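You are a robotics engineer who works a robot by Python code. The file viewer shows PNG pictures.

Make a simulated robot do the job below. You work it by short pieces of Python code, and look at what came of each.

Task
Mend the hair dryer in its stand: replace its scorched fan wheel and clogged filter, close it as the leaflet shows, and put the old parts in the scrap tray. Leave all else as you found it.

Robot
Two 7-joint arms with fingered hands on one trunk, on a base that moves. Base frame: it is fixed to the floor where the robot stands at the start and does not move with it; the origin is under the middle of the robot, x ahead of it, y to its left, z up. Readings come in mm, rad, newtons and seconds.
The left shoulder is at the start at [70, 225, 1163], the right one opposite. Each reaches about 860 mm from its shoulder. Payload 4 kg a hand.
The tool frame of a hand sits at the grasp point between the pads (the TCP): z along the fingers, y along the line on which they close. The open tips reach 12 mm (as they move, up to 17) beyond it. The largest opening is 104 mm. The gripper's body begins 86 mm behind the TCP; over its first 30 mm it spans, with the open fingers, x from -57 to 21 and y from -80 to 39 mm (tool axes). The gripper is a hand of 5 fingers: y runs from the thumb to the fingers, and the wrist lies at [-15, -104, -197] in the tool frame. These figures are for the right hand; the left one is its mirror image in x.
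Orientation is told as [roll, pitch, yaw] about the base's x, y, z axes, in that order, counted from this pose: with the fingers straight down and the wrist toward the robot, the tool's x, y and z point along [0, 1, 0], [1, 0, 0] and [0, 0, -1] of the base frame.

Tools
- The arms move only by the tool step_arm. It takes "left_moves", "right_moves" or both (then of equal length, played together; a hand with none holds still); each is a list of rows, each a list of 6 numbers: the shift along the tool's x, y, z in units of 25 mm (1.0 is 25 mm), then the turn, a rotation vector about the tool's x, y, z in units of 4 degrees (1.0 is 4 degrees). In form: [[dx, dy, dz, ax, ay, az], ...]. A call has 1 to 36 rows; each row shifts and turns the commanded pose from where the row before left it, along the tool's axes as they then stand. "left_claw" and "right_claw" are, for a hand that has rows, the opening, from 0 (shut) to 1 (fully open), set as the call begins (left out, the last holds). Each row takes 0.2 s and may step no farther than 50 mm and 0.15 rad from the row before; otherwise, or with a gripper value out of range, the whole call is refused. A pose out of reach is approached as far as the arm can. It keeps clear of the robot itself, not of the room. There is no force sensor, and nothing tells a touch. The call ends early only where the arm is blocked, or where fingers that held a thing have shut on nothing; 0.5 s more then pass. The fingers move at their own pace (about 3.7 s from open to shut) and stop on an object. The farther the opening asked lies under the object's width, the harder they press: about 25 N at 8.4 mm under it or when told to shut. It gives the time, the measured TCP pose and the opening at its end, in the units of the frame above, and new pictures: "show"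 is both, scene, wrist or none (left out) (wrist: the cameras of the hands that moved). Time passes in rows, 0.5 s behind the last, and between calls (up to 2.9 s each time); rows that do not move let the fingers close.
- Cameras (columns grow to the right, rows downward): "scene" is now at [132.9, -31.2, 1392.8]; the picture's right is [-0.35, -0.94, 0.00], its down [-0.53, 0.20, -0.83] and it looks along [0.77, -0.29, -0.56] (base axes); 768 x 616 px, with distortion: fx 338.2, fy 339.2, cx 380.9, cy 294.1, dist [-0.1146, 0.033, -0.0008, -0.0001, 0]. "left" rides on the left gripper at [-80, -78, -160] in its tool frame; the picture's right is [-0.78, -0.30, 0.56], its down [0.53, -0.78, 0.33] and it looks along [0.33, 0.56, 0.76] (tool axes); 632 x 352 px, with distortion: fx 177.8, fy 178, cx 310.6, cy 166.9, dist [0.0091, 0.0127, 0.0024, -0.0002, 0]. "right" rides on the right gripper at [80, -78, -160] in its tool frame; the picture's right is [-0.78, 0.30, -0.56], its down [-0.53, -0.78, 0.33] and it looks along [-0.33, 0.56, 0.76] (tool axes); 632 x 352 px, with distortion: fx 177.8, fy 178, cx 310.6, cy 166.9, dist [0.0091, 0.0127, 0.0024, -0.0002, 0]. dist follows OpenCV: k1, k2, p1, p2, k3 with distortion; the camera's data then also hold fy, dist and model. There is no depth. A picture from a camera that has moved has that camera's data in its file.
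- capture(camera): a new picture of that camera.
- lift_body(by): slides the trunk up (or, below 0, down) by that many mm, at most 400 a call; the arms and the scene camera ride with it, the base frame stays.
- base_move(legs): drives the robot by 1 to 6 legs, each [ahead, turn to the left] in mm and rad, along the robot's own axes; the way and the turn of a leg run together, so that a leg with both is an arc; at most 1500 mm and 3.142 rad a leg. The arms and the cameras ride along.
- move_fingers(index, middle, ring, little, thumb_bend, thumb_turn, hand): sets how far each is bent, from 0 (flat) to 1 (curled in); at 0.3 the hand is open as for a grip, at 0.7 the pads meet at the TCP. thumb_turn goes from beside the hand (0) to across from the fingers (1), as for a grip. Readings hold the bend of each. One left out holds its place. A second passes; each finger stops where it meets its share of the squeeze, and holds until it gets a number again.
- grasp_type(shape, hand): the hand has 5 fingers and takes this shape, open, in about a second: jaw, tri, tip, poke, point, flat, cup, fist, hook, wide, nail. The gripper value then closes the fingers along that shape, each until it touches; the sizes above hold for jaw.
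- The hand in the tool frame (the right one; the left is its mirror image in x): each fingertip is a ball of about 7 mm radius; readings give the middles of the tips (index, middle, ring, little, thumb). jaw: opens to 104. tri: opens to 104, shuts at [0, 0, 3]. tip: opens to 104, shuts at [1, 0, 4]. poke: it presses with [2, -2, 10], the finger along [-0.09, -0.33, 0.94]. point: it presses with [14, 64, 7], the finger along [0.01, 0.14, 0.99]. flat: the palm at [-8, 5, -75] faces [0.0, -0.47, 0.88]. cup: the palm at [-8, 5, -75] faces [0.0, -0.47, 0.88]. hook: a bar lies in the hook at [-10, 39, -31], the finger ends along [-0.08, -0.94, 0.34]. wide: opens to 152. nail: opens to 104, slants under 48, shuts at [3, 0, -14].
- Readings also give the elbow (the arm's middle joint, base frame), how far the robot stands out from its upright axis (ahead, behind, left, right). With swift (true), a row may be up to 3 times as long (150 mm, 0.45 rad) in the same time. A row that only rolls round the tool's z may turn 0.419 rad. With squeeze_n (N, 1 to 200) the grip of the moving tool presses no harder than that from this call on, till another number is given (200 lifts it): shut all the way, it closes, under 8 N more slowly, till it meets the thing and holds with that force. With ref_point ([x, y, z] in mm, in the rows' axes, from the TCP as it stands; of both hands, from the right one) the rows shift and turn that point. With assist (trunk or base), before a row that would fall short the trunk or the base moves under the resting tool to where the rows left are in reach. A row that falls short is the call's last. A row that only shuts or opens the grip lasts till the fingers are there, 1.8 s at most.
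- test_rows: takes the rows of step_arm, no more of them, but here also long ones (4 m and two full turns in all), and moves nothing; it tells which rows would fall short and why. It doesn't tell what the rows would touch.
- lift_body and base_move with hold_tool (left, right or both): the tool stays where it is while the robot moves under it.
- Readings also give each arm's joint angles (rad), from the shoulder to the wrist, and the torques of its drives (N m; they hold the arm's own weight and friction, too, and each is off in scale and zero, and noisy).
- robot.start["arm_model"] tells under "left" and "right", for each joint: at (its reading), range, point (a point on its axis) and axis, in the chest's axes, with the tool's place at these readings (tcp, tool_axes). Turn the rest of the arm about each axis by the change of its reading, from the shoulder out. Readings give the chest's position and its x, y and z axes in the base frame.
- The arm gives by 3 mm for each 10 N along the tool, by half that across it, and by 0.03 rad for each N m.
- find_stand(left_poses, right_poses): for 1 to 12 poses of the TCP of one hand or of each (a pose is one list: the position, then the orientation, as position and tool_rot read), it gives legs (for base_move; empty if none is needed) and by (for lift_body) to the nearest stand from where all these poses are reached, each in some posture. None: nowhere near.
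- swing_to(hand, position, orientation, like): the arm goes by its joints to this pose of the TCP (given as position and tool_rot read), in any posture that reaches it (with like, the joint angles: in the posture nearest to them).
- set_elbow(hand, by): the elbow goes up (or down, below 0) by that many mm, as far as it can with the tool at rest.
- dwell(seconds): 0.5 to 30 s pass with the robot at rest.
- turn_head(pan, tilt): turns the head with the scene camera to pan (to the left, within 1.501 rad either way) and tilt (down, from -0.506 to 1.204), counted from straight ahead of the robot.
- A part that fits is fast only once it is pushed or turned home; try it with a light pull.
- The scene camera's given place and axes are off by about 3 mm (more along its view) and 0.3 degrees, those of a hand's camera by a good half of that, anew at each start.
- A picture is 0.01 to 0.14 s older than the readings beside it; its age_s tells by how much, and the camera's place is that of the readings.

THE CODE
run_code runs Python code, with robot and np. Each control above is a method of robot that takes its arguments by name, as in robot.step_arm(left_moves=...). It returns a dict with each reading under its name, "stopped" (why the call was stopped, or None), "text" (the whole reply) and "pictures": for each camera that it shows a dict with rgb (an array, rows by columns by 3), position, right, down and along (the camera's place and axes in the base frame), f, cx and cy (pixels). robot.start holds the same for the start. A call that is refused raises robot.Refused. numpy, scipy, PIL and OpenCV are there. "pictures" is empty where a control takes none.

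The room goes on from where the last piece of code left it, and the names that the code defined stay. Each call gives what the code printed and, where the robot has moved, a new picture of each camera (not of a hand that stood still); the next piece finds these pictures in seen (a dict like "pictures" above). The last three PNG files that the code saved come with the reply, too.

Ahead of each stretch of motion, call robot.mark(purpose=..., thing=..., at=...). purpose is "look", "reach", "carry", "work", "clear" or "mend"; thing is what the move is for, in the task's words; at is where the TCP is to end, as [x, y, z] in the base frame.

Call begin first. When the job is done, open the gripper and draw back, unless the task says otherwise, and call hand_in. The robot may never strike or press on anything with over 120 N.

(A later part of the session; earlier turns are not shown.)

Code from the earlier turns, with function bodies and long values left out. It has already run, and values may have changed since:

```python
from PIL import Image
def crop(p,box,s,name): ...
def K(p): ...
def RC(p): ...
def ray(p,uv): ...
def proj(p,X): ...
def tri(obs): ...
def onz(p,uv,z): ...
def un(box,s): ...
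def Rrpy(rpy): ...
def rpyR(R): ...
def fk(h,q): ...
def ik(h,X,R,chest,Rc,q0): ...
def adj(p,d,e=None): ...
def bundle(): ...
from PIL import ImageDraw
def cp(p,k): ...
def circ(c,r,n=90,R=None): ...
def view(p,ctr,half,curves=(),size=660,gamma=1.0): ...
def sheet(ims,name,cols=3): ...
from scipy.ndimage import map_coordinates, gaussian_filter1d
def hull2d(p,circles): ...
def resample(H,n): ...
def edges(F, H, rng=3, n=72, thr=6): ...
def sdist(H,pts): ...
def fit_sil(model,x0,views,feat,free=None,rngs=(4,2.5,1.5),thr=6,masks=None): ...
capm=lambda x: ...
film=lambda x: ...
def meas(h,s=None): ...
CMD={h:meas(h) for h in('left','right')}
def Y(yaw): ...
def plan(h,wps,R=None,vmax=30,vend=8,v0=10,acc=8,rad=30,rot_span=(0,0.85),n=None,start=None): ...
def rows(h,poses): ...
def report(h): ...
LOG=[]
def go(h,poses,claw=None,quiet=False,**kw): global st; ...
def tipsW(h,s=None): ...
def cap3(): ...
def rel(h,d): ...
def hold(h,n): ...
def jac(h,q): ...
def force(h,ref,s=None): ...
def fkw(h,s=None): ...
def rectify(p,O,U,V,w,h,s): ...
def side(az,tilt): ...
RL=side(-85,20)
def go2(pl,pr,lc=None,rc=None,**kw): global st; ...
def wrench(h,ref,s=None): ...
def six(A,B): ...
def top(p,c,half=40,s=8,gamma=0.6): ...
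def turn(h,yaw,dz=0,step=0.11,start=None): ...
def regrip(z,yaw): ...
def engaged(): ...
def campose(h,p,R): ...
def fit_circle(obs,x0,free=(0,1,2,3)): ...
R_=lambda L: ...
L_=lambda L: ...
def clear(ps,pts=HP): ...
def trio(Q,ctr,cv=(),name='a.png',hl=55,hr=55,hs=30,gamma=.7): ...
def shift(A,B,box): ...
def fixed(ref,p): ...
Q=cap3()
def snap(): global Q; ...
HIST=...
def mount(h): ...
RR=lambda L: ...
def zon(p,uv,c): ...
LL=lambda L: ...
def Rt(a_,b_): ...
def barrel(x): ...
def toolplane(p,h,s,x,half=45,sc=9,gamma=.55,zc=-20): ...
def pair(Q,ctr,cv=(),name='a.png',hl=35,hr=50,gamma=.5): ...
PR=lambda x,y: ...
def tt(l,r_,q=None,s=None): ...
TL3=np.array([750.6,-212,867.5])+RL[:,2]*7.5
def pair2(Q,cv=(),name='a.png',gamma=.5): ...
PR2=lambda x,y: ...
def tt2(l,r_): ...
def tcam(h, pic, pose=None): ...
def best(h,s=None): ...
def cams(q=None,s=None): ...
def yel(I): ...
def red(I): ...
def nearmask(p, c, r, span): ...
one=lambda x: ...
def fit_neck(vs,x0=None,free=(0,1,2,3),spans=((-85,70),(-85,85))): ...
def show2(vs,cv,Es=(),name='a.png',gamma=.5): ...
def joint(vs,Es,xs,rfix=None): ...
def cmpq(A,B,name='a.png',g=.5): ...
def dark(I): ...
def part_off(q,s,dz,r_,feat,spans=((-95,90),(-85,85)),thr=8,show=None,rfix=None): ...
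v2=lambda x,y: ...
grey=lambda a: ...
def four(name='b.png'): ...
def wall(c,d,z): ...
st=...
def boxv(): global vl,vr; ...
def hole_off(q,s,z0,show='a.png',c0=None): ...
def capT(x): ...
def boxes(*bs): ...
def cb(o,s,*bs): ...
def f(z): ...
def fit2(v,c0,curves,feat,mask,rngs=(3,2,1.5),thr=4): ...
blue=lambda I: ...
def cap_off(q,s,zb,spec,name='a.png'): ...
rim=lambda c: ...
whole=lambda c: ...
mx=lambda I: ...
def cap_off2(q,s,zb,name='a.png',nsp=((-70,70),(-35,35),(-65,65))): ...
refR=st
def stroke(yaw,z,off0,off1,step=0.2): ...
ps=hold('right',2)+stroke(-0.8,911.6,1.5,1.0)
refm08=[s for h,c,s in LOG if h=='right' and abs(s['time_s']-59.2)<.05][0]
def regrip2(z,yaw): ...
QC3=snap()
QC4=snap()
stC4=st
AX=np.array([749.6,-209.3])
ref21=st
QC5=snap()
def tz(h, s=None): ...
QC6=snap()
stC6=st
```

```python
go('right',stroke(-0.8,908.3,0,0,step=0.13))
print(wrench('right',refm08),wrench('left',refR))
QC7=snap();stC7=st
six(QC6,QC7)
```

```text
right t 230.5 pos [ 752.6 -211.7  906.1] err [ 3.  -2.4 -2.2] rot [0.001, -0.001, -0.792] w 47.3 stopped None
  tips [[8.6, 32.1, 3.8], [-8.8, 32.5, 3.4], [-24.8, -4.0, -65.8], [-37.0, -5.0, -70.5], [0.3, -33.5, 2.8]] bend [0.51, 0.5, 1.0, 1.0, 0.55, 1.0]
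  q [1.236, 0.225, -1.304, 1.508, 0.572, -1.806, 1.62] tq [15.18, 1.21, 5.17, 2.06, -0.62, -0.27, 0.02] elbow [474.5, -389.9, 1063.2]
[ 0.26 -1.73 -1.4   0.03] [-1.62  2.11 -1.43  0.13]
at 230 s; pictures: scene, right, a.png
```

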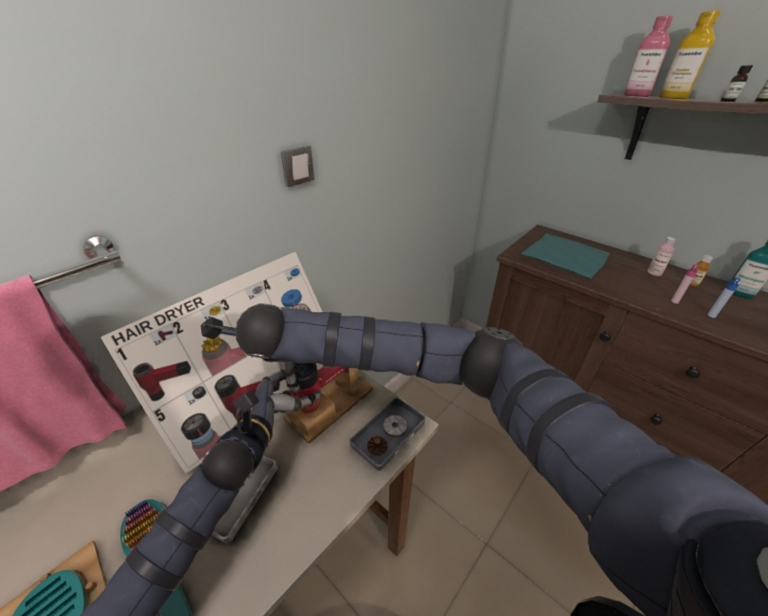

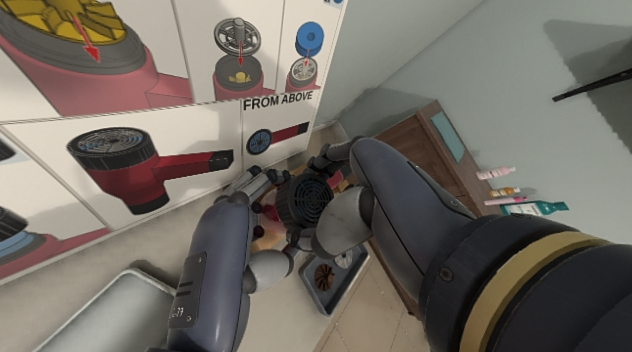

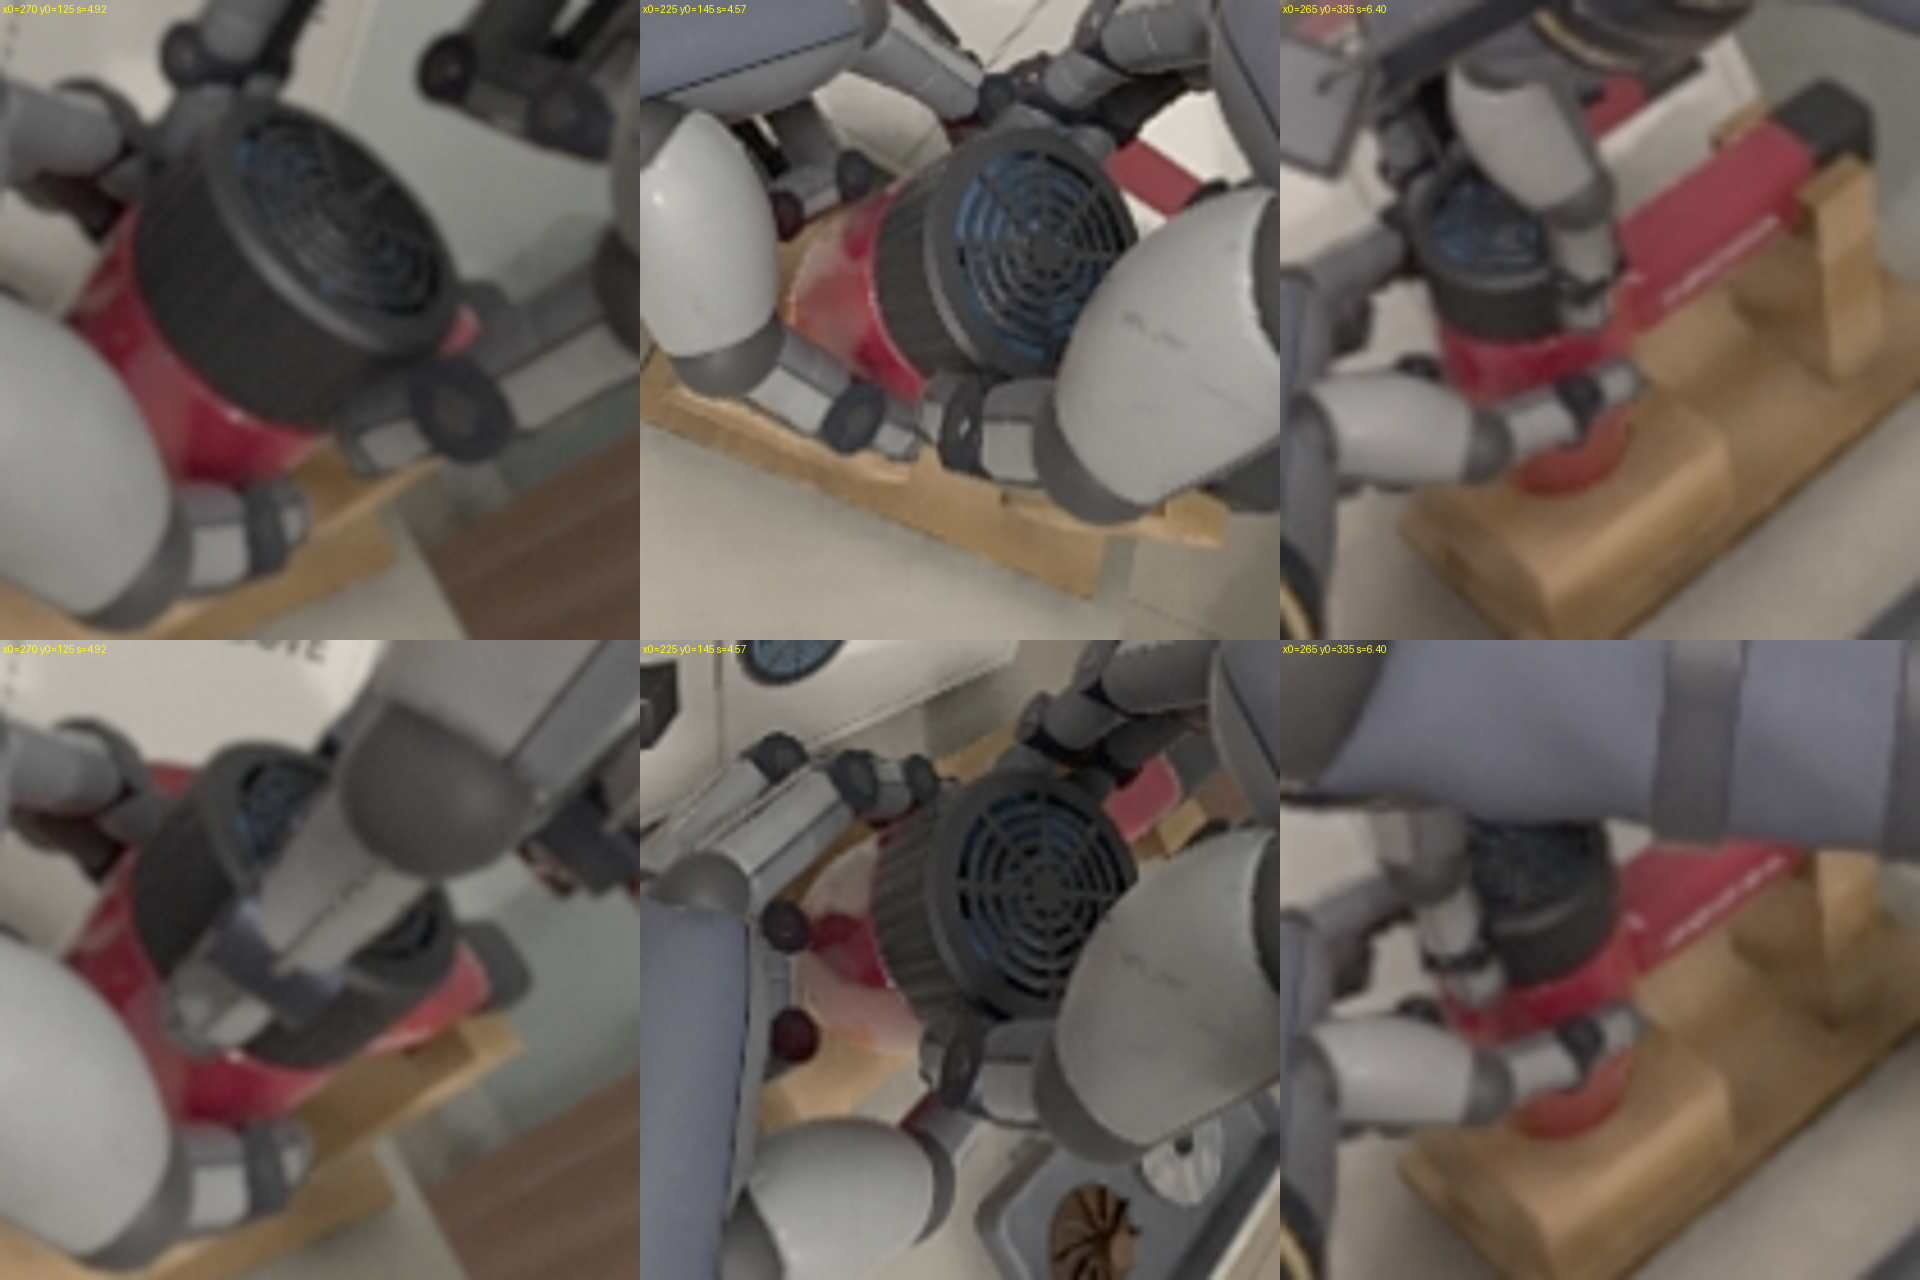

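```python
regrip2(909.8,1.2);ref12=st;QC8=snap()
go('right',hold('right',5)+stroke(0.33,908.2,0,0,step=0.11),claw=0,squeeze_n=25)
print('tz',tz('right'),tz('right',stC6),wrench('right',stC6),wrench('left',ref12),st['left_fingertips'],st['left_tool_rot'])
QC9=snap();stC9=st
six(QC8,QC9)
```

```text
right t 233.7 pos [ 750.2 -210.5  908. ] err [ 0.6 -1.2 -1.8] rot [-0.001, 0.001, 1.204] w 68.3 stopped None
  tips [[8.8, 41.8, 4.5], [-9.3, 41.3, 3.6], [-24.6, -6.9, -55.2], [-36.4, -7.8, -62.8], [0.2, -42.6, 2.7]] bend [0.43, 0.44, 0.95, 0.96, 0.44, 0.99]
  q [1.258, 0.421, -1.21, 1.246, 1.655, -1.201, -0.759] tq [16.71, -1.06, 5.37, 3.26, 0.6, 0.52, 0.08] elbow [445.6, -443.6, 1075.4]
right t 237.7 pos [ 751.7 -210.1  906.6] err [ 2.1 -0.8 -1.6] rot [0.003, -0.005, 0.341] w 46.3 stopped None
  tips [[10.2, 31.3, 4.0], [-8.8, 32.3, 4.2], [-25.5, -3.6, -64.6], [-36.8, -6.2, -70.1], [-3.4, -34.1, 3.1]] bend [0.51, 0.5, 1.0, 1.0, 0.58, 1.0]
  q [1.265, 0.513, -1.325, 1.616, 1.002, -1.093, 0.527] tq [15.84, 2.84, 6.31, 0.69, -0.96, 0.19, 0.12] elbow [430.8, -470.5, 1077.1]
tz [-0.36 -0.91 -0.64] [-0.18 -0.54 -0.26] [ 1.33 -1.56  1.27 -0.17] [-6.86  4.12  0.01  0.63] [[-8.6, 32.4, 4.9], [9.6, 34.8, 3.9], [25.7, -5.0, -64.8], [36.3, -6.1, -70.4], [0.0, -31.1, 2.9]] [-1.219, -0.002, 0.077]
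at 238 s; pictures: scene, right, a.png
```

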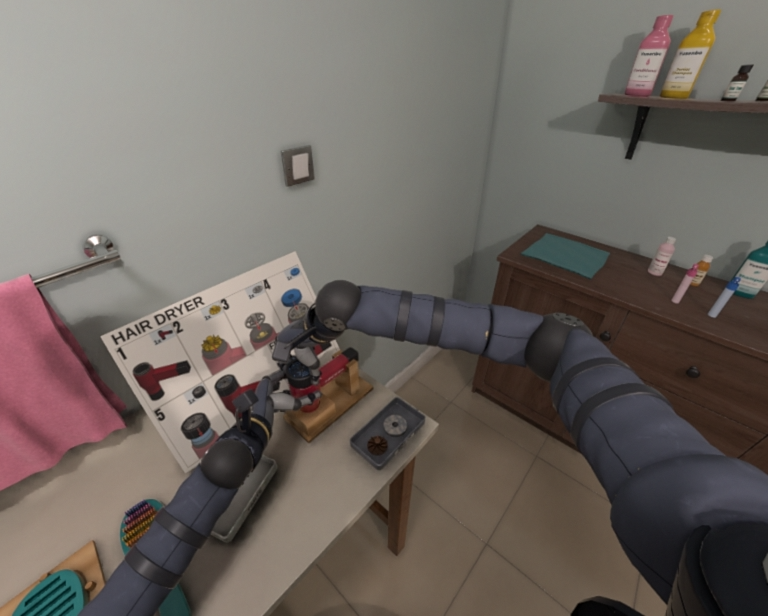

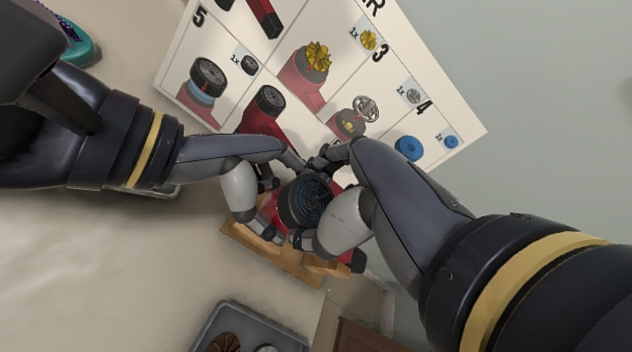

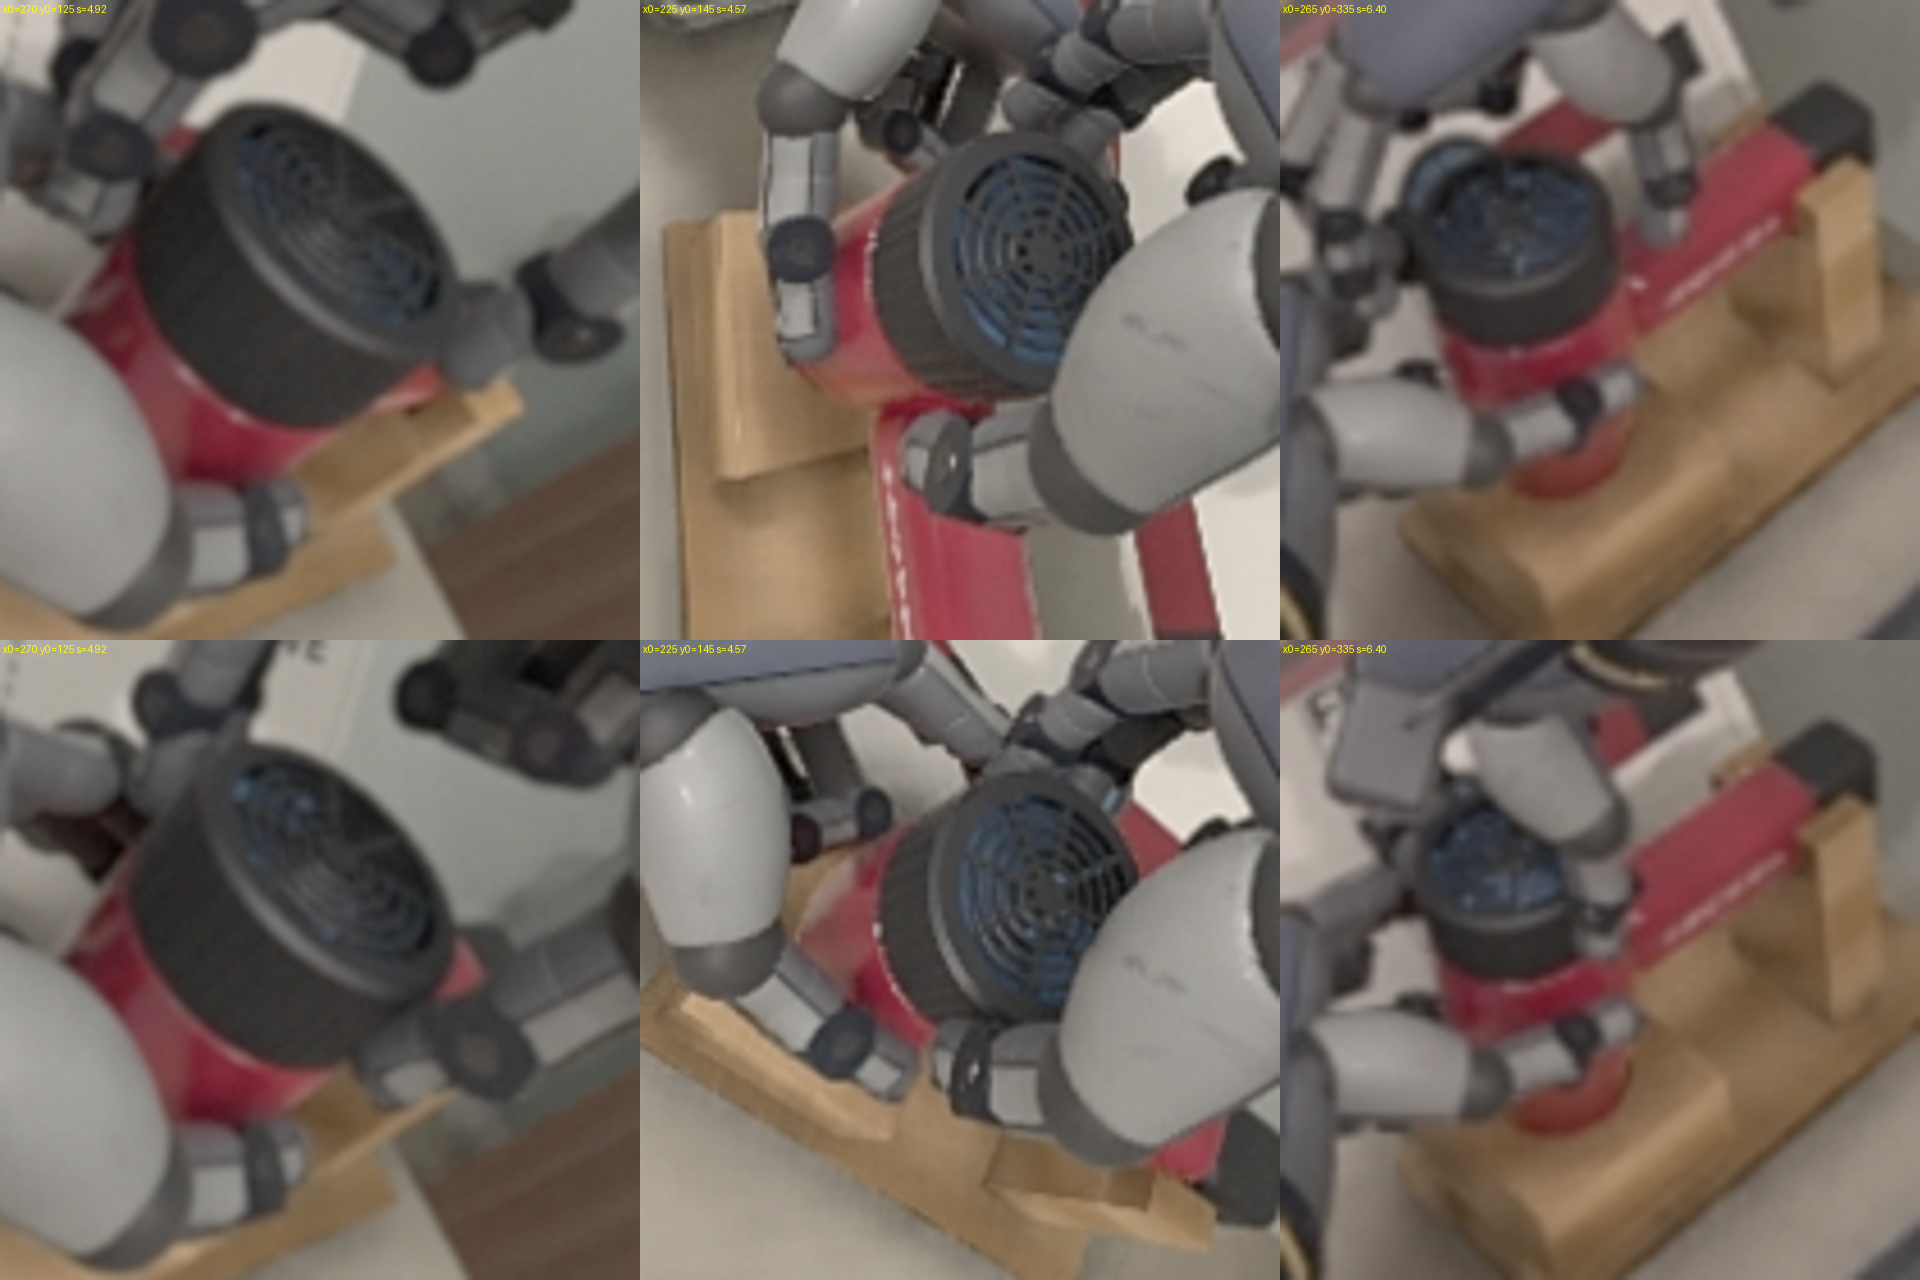

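```python
def spokes(q,s,z=919.5):
    v=cams(q,s)[1];I=v['rgb'].astype(float);F=I[...,2]-I[...,0]
    G=I.mean(2);best_=None;th=np.radians(np.arange(0,360,1.5));rr=np.arange(8,22.1,.5)
    # leave out the sector hidden by the thumb
    yaw=s['right_tool_rot'][2]
    for dx in np.arange(-4,4.1,.5):
        for dy in np.arange(-4,4.1,.5):
            c=np.array([751+dx,-213+dy]);P=np.stack([c[0]+rr[:,None]*np.cos(th),c[1]+rr[:,None]*np.sin(th),z+0*rr[:,None]*th],-1).reshape(-1,3)
            uv=proj(v,P);g=map_coordinates(G,[uv[:,1],uv[:,0]],order=1).reshape(len(rr),-1);r_=map_coordinates(I[...,0],[uv[:,1],uv[:,0]],order=1).reshape(len(rr),-1)
            ok=gaussian_filter1d((g.max(0)>105).astype(float),4,mode='wrap')<.02
            prof=r_.mean(0);prof=(prof-gaussian_filter1d(prof,6,mode='wrap'))*ok
            ring=r_[:,ok].mean(1);ring=ring-gaussian_filter1d(ring,4)
            a8=(prof*np.exp(8j*th)).sum()/ok.sum();sc=ring.std()+abs(a8)
            if best_ is None or sc>best_[0]: best_=(sc,c,np.degrees(np.angle(a8))/8%45)
    print('centre',best_[1],'spokes',round(best_[2],1));return top(v,(*best_[1],z),32,10,.5)
go('right',stroke(0.15,908.0,0,0,step=0.06))
print('tz',tz('right'),wrench('right',stC6),wrench('left',ref12),st['left_fingertips'],st['left_tool_rot'])
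QC10=snap();stC10=st
six(QC9,QC10)
sheet([spokes(QC8,ref12),spokes(QC9,stC9),spokes(QC10,stC10)],'b.png')
```

```text
right t 239.0 pos [ 752.1 -207.2  908.2] err [2.5 2.1 0.2] rot [0.002, -0.001, 0.184] w 44.1 stopped None
  tips [[10.2, 31.3, 4.0], [-6.8, 33.1, 3.5], [-25.5, -3.6, -64.6], [-36.8, -6.2, -70.1], [-6.9, -33.7, 2.8]] bend [0.52, 0.49, 1.0, 1.0, 0.58, 1.0]
  q [1.278, 0.49, -1.351, 1.644, 0.895, -1.166, 0.745] tq [15.78, 6.37, 6.02, 0.15, -1.06, -0.89, 0.47] elbow [431.4, -465.8, 1082.8]
tz [-0.92 -0.44 -1.34] [-2.02 -4.92  2.34 -0.75] [-6.9   5.06 -0.37  0.57] [[-8.6, 32.4, 4.9], [9.6, 34.8, 3.9], [25.7, -5.0, -64.8], [36.3, -6.1, -70.4], [0.0, -31.1, 2.9]] [-1.219, -0.001, 0.076]
centre [ 748.5 -211.5] spokes 23.8
centre [ 753.  -210.5] spokes 26.1
centre [ 754.5 -210.5] spokes 18.8
at 239 s; pictures: scene, right, a.png, b.png
```

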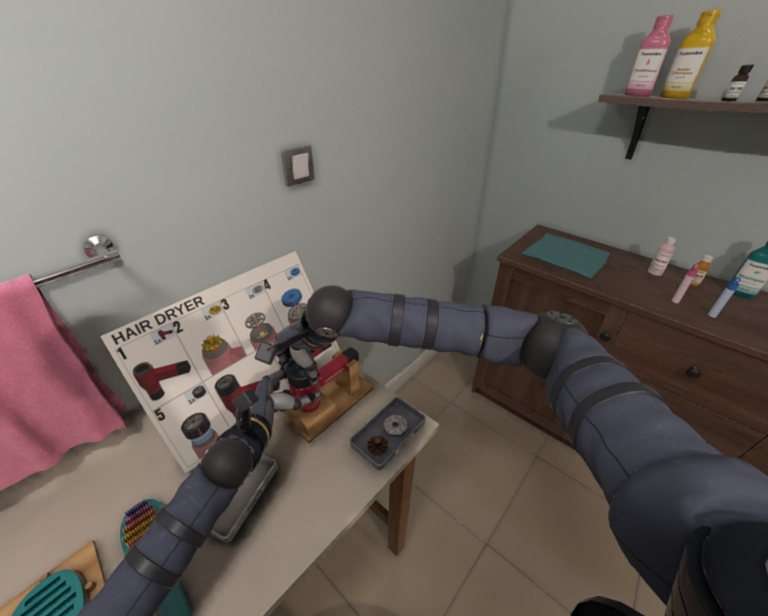

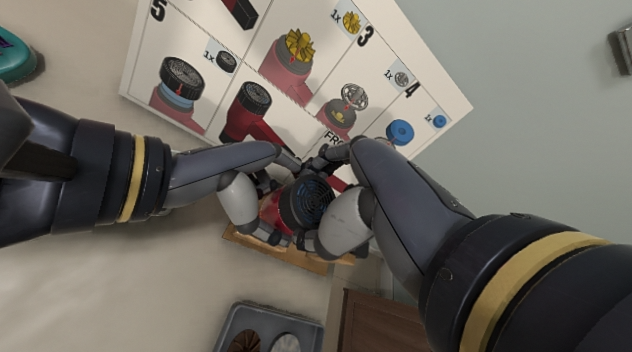

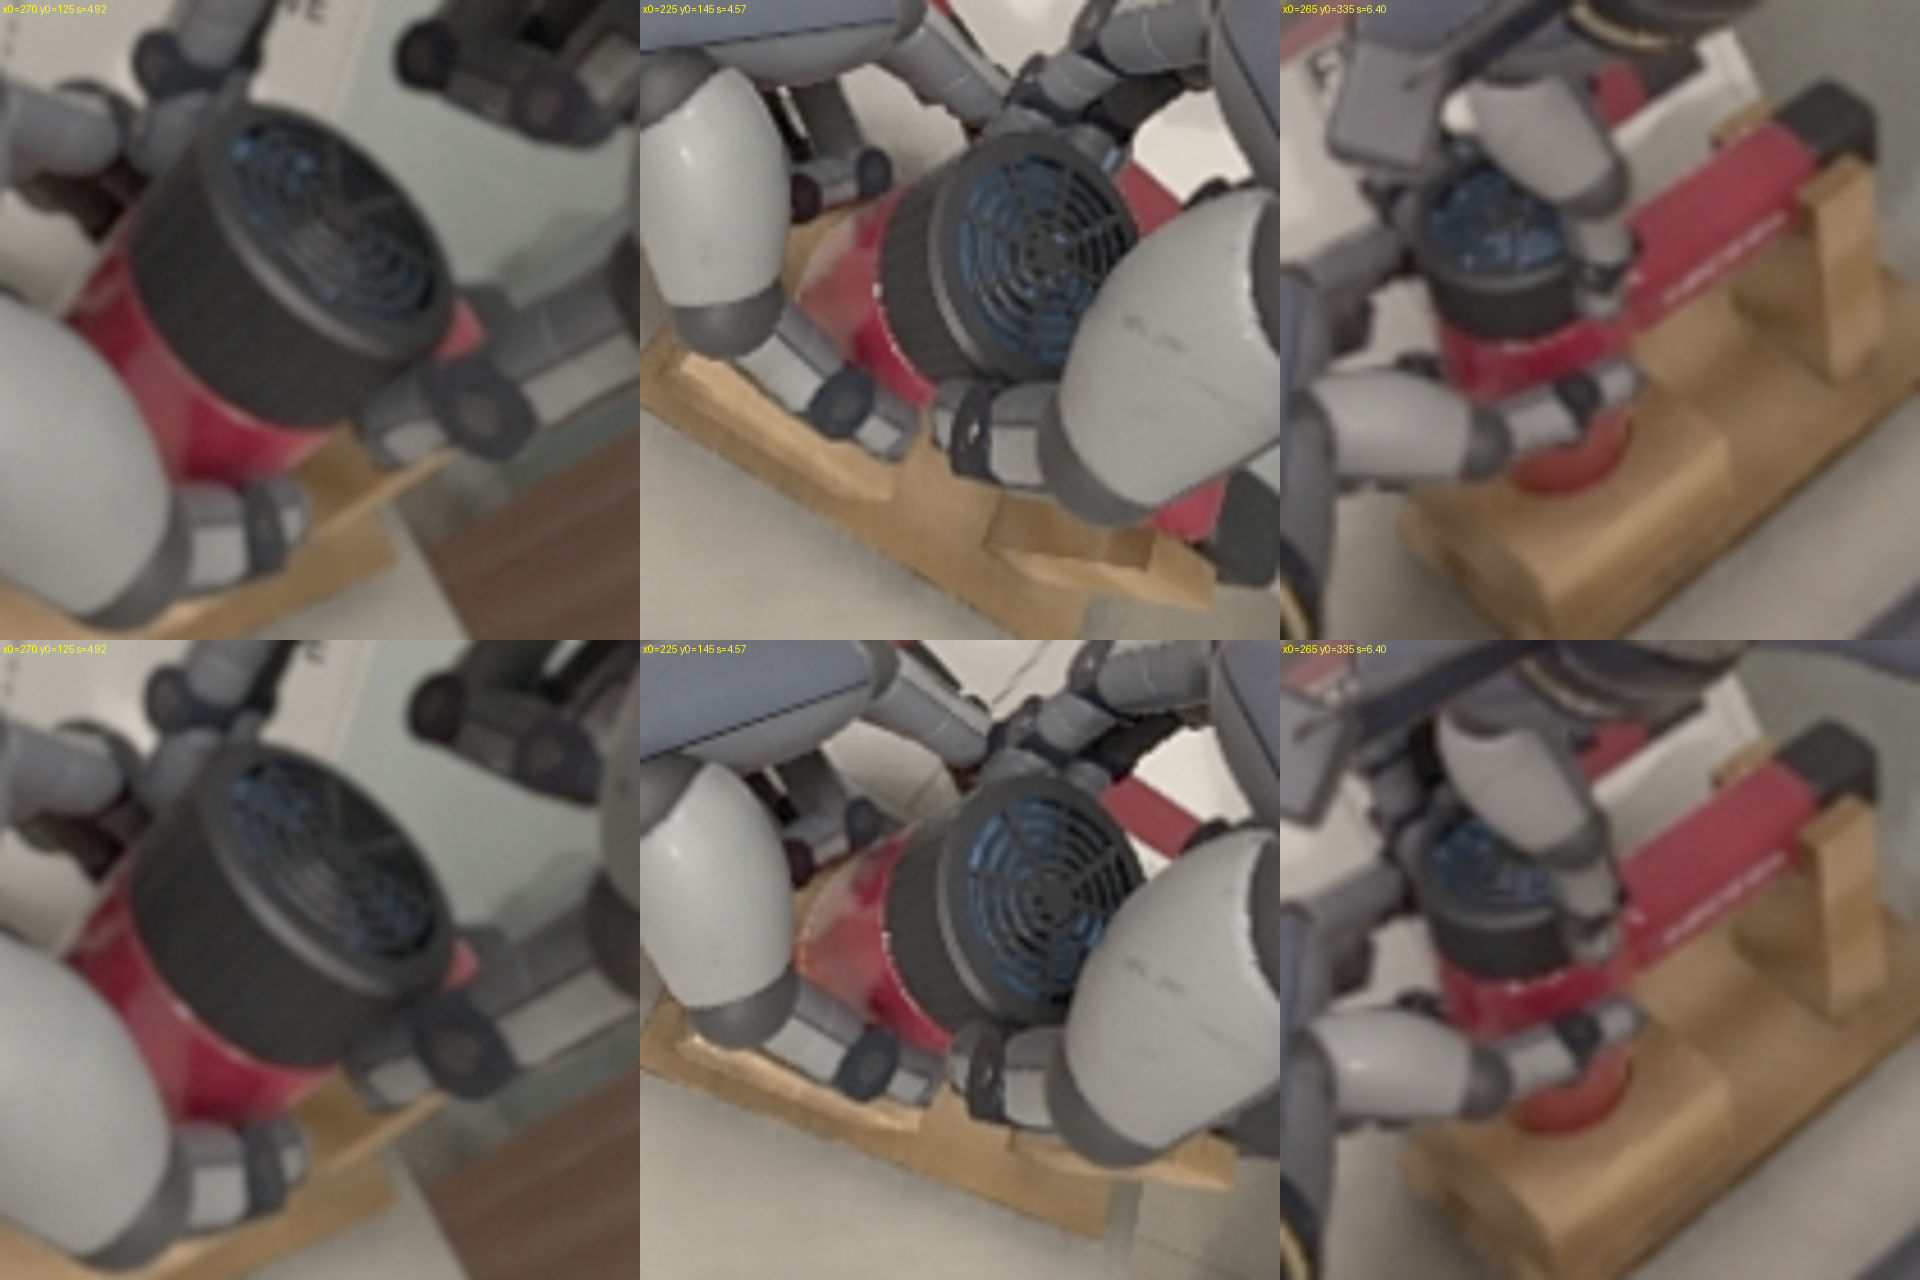

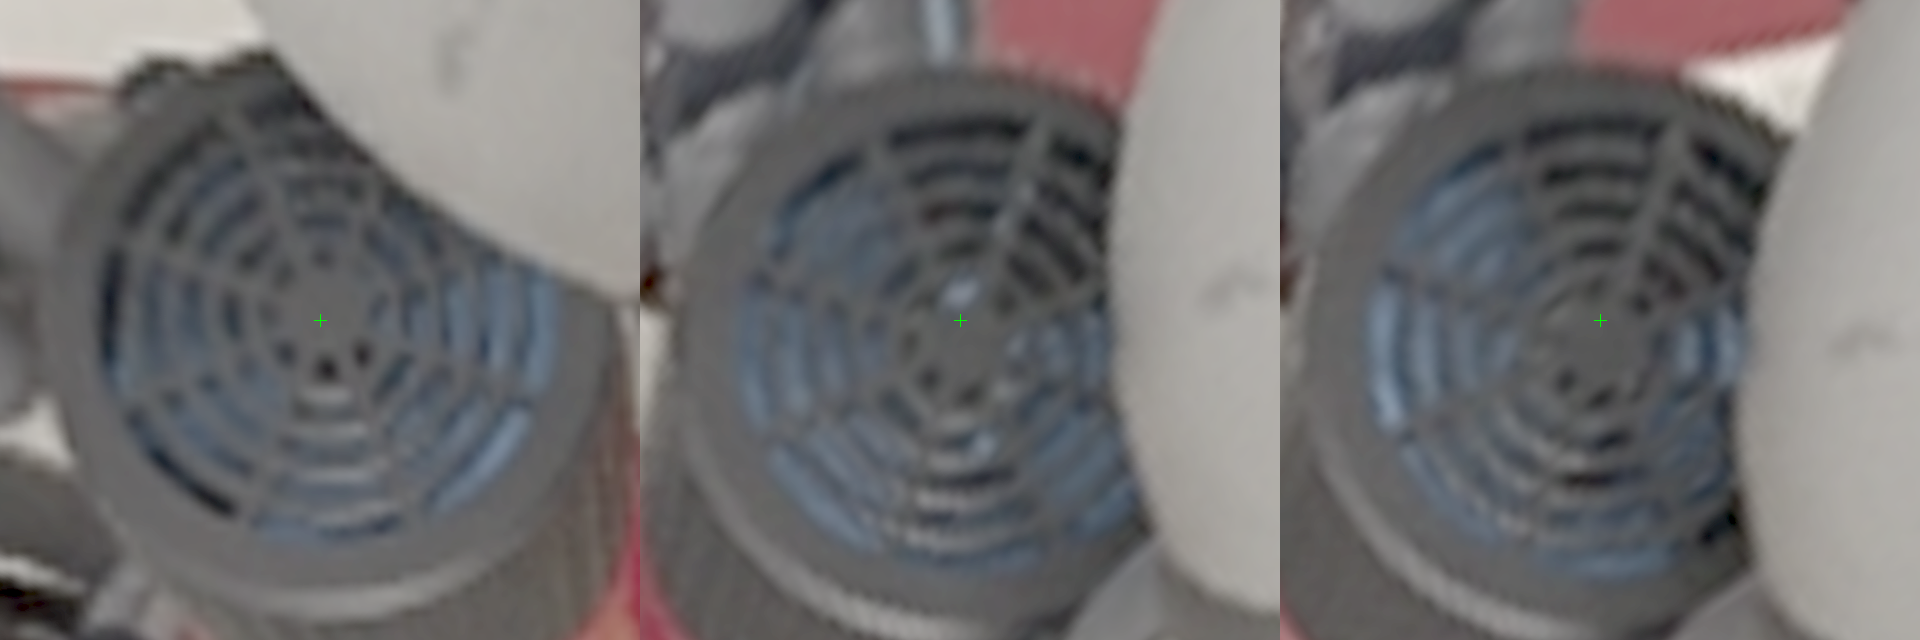

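```python
robot.mark(purpose="work",thing="cap",at=[752,-211,910])
go('right',stroke(0.37,914.0,0,0,step=0.06))
print('tz',tz('right'),wrench('right',stC6),wrench('left',ref12),st['left_position'])
QC11=snap();stC11=st
six(QC10,QC11)
```

```text
right t 240.3 pos [ 751.3 -211.3  907.8] err [ 1.7 -2.  -6.2] rot [-0.004, 0.0, 0.388] w 45.4 stopped None
  tips [[7.8, 31.6, 4.7], [-9.0, 33.1, 4.0], [-25.5, -3.6, -64.6], [-36.8, -6.2, -70.1], [5.2, -32.7, 3.6]] bend [0.5, 0.5, 1.0, 1.0, 0.55, 0.97]
  q [1.281, 0.518, -1.337, 1.607, 1.044, -1.075, 0.466] tq [18.23, 2.96, 8.37, 2.11, -0.43, 0.37, 0.47] elbow [430.2, -471.5, 1081.6]
tz [ 0.15 -0.66 -0.67] [-3.15 -1.05  8.02 -0.5 ] [-5.11  4.09 -0.72  0.78] [750.9, -218.3, 867.2]
at 240 s; pictures: scene, right, a.png
```

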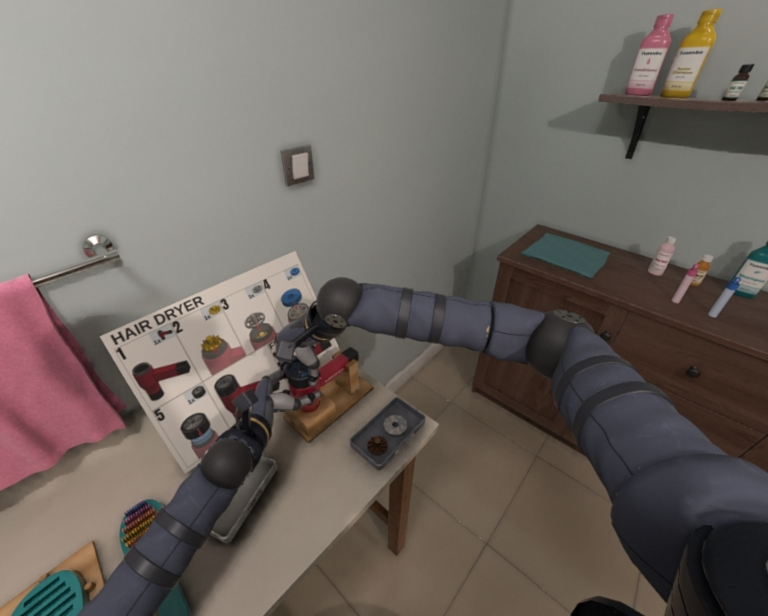

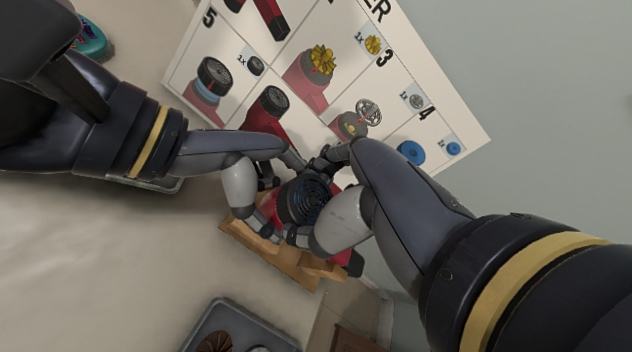

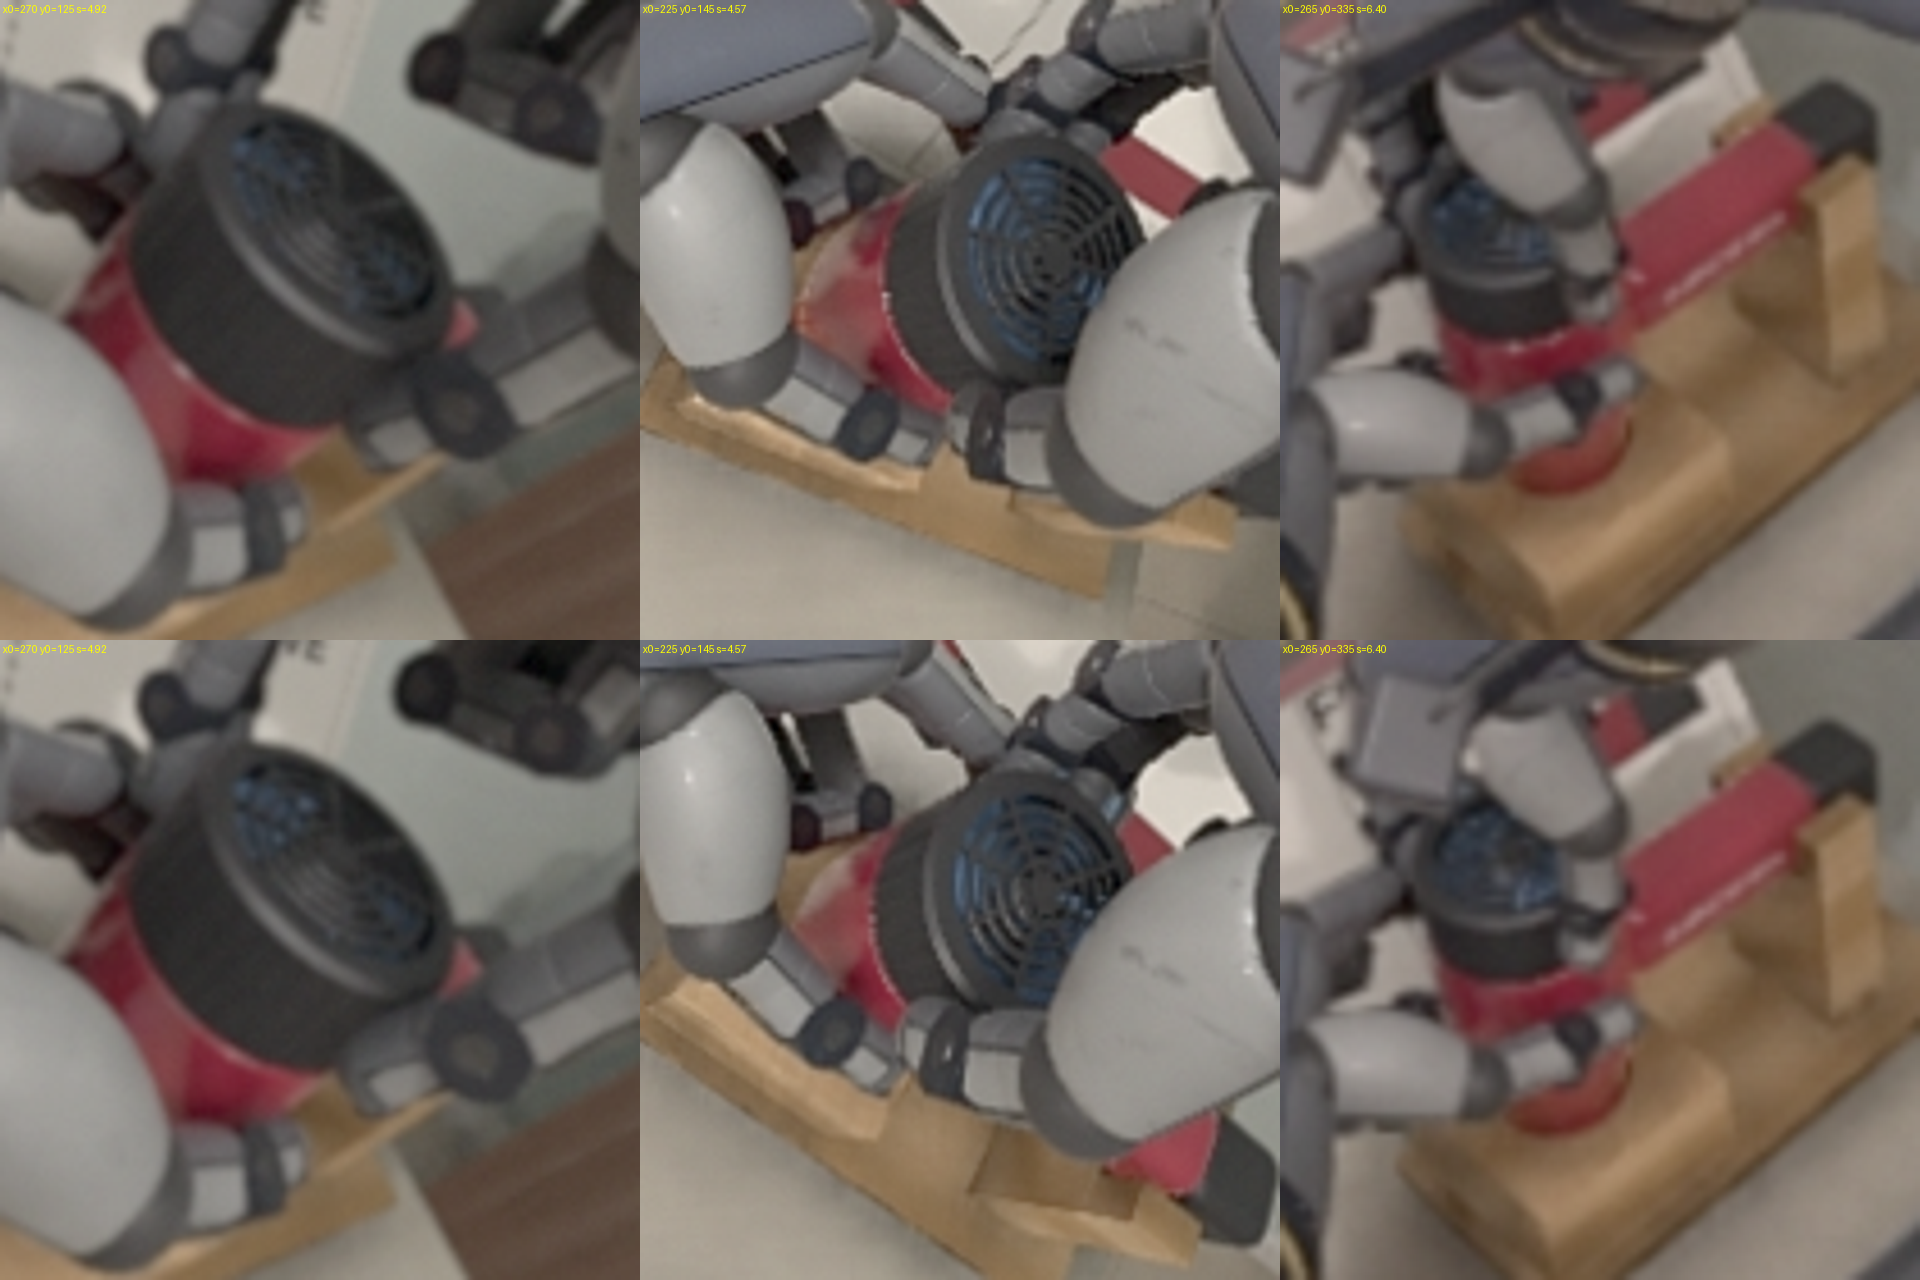

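```python
r0=(np.r_[AX,910.5],CMD['right'][1])
pr=plan('right',[[*AX,975],[665,-315,1005]],start=r0,v0=6,acc=6,vmax=26,vend=6,rad=30)
pl=plan('left',[TL3-RL[:,2]*66,[700,-65,945]],v0=6,acc=6,vmax=24,vend=6,rad=22)
print(len(pr),len(pl),clear(pr),clear(pl))
t=robot.test_rows(right_moves=rows('right',[r0]+pr))['text'];t2=robot.test_rows(left_moves=rows('left',pl))['text'];print(t,t2)
if 'every row is in reach' in t and 'every row is in reach' in t2:
    robot.mark(purpose="clear",thing="cap and hair dryer",at=[667,-317,1003])
    go2(hold('left',5)+pl,[r0]*5+pr,lc=0.82,rc=0.82)
snap()
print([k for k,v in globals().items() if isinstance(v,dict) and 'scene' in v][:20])
vl,vr=cams()
sheet([view(vl,(751,-230,860),50,[],640,.7),view(vr,(751,-230,860),70,[],640,.7),view(Q['scene'],(315,385),50,[],640,.7)],'a.png')
```

```text
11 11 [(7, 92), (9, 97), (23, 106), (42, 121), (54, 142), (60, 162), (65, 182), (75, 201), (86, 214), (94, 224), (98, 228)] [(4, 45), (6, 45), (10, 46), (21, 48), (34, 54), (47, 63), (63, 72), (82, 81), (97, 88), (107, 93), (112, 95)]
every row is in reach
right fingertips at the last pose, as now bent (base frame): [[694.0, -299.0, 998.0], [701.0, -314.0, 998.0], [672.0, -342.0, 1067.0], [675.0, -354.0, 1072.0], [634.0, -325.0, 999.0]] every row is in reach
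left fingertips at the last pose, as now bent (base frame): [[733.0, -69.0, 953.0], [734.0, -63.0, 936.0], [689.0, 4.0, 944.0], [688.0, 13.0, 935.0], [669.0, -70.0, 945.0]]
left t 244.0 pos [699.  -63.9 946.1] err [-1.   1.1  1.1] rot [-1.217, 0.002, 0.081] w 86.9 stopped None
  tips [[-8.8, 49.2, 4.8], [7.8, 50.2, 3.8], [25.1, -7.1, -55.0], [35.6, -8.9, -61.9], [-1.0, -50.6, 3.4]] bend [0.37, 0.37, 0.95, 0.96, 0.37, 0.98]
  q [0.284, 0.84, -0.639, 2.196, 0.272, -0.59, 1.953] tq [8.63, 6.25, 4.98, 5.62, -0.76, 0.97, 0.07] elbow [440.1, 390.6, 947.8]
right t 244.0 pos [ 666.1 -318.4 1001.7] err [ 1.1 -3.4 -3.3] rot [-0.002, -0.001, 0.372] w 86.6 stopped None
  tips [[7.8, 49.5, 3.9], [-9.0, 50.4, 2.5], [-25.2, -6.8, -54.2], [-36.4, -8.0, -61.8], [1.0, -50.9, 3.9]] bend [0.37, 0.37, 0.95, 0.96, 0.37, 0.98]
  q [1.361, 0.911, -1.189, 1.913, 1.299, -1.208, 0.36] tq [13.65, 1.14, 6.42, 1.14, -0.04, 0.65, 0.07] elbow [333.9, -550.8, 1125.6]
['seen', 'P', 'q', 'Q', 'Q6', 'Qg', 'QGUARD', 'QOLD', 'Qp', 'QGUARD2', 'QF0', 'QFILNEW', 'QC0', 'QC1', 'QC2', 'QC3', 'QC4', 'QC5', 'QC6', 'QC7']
at 244 s; pictures: scene, right, left, a.png
```

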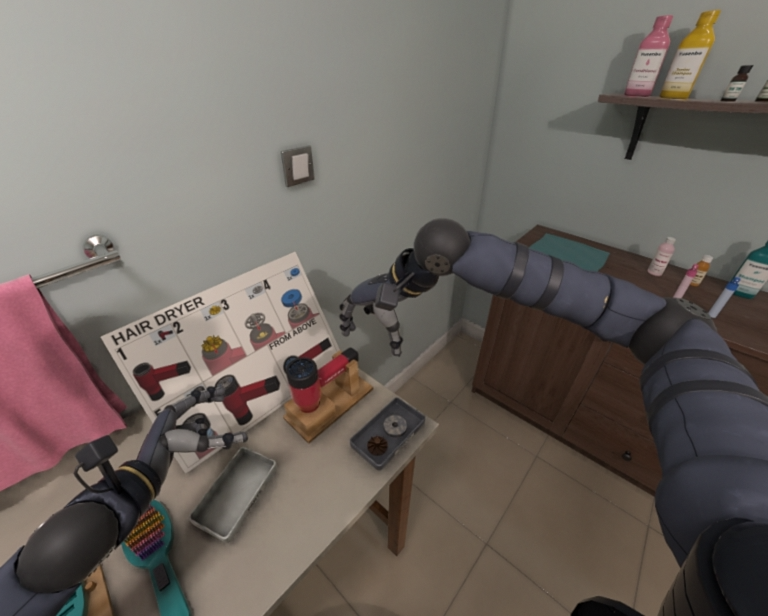

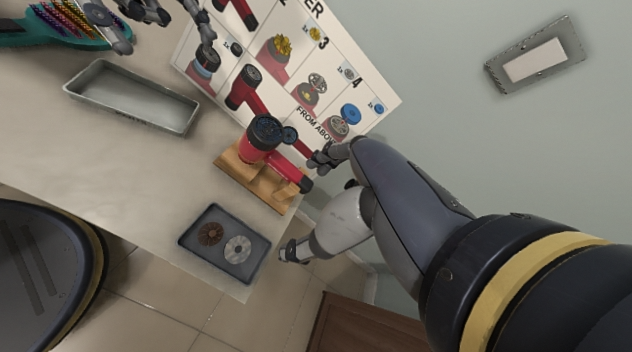

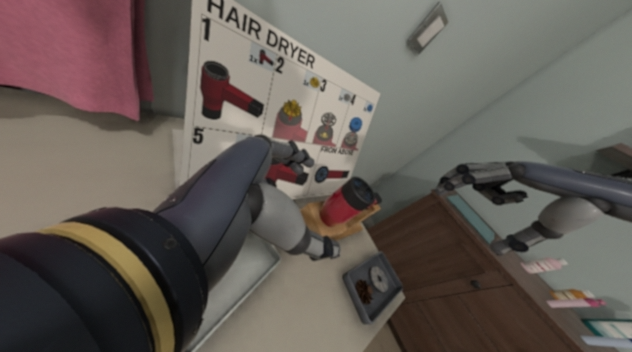

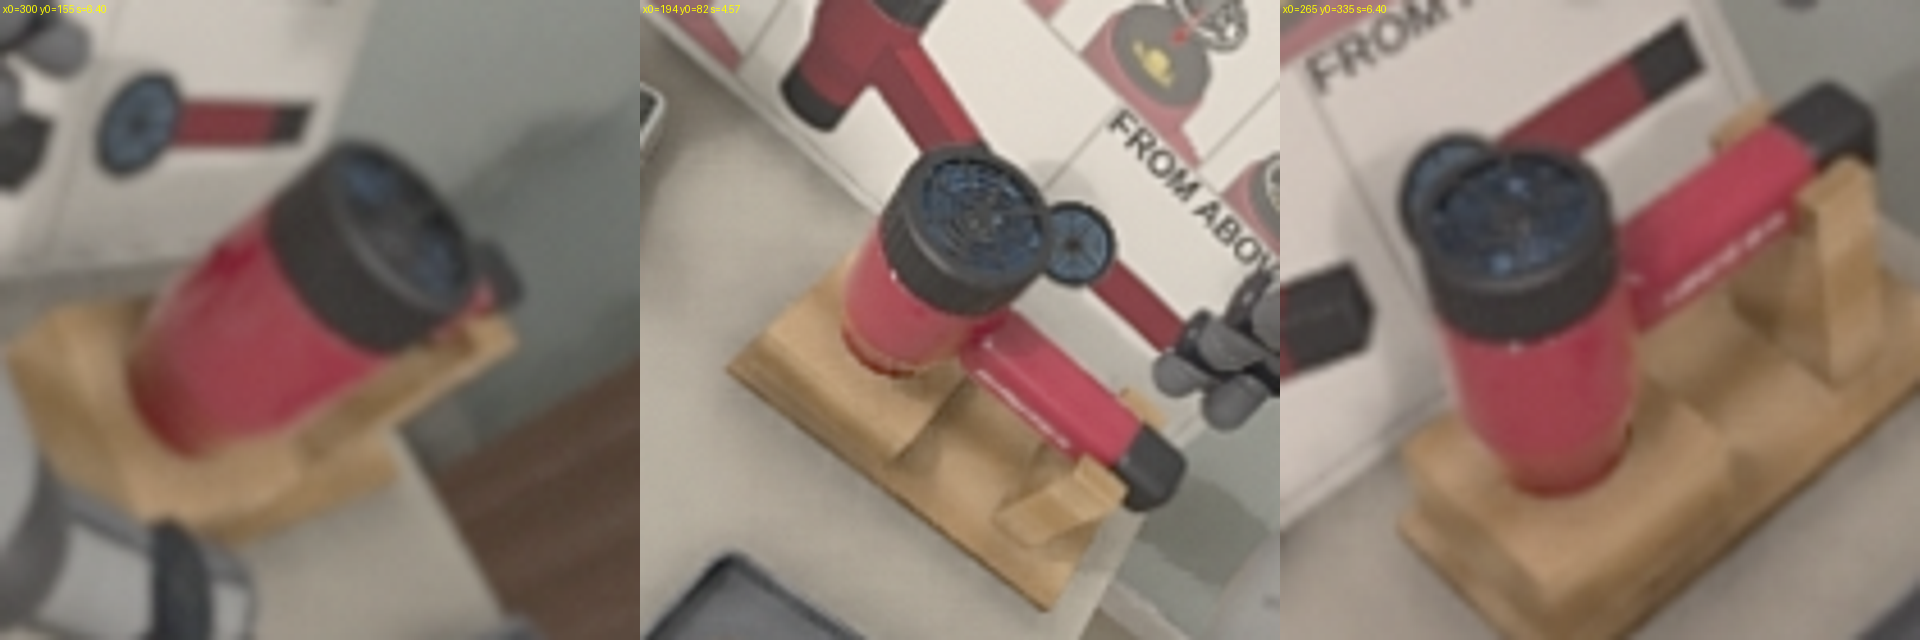

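```python
c_=[(k,v['scene']) for k,v in list(globals().items()) if isinstance(v,dict) and 'scene' in v and k in('P','Q6','Qg','Qp')]+[(k,v) for k,v in list(globals().items()) if isinstance(v,dict) and 'rgb' in v and v['rgb'].shape[0]==616]
c_=[(k,v) for k,v in c_ if np.linalg.norm(np.array(v['position'])-Q['scene']['position'])<10]
print([k for k,v in c_])
ims=[]
for k,v in c_[:5]+[('now',Q['scene'])]:
    im=view(v,(315,385),50,[],600,.7);ImageDraw.Draw(im).text((5,20),k,fill='red');ims.append(im)
sheet(ims,'a.png')
sheet([Image.fromarray(c_[0][1]['rgb']),Image.fromarray(Q['scene']['rgb'])],'b.png')
```

```text
['Q6', 'Qg', 'Qp', 'v', 'S1', 's1', 'S2', 'S4', 's5', 's6', 's8', 's10', 'vs_']
at 244 s; pictures: a.png, b.png
```

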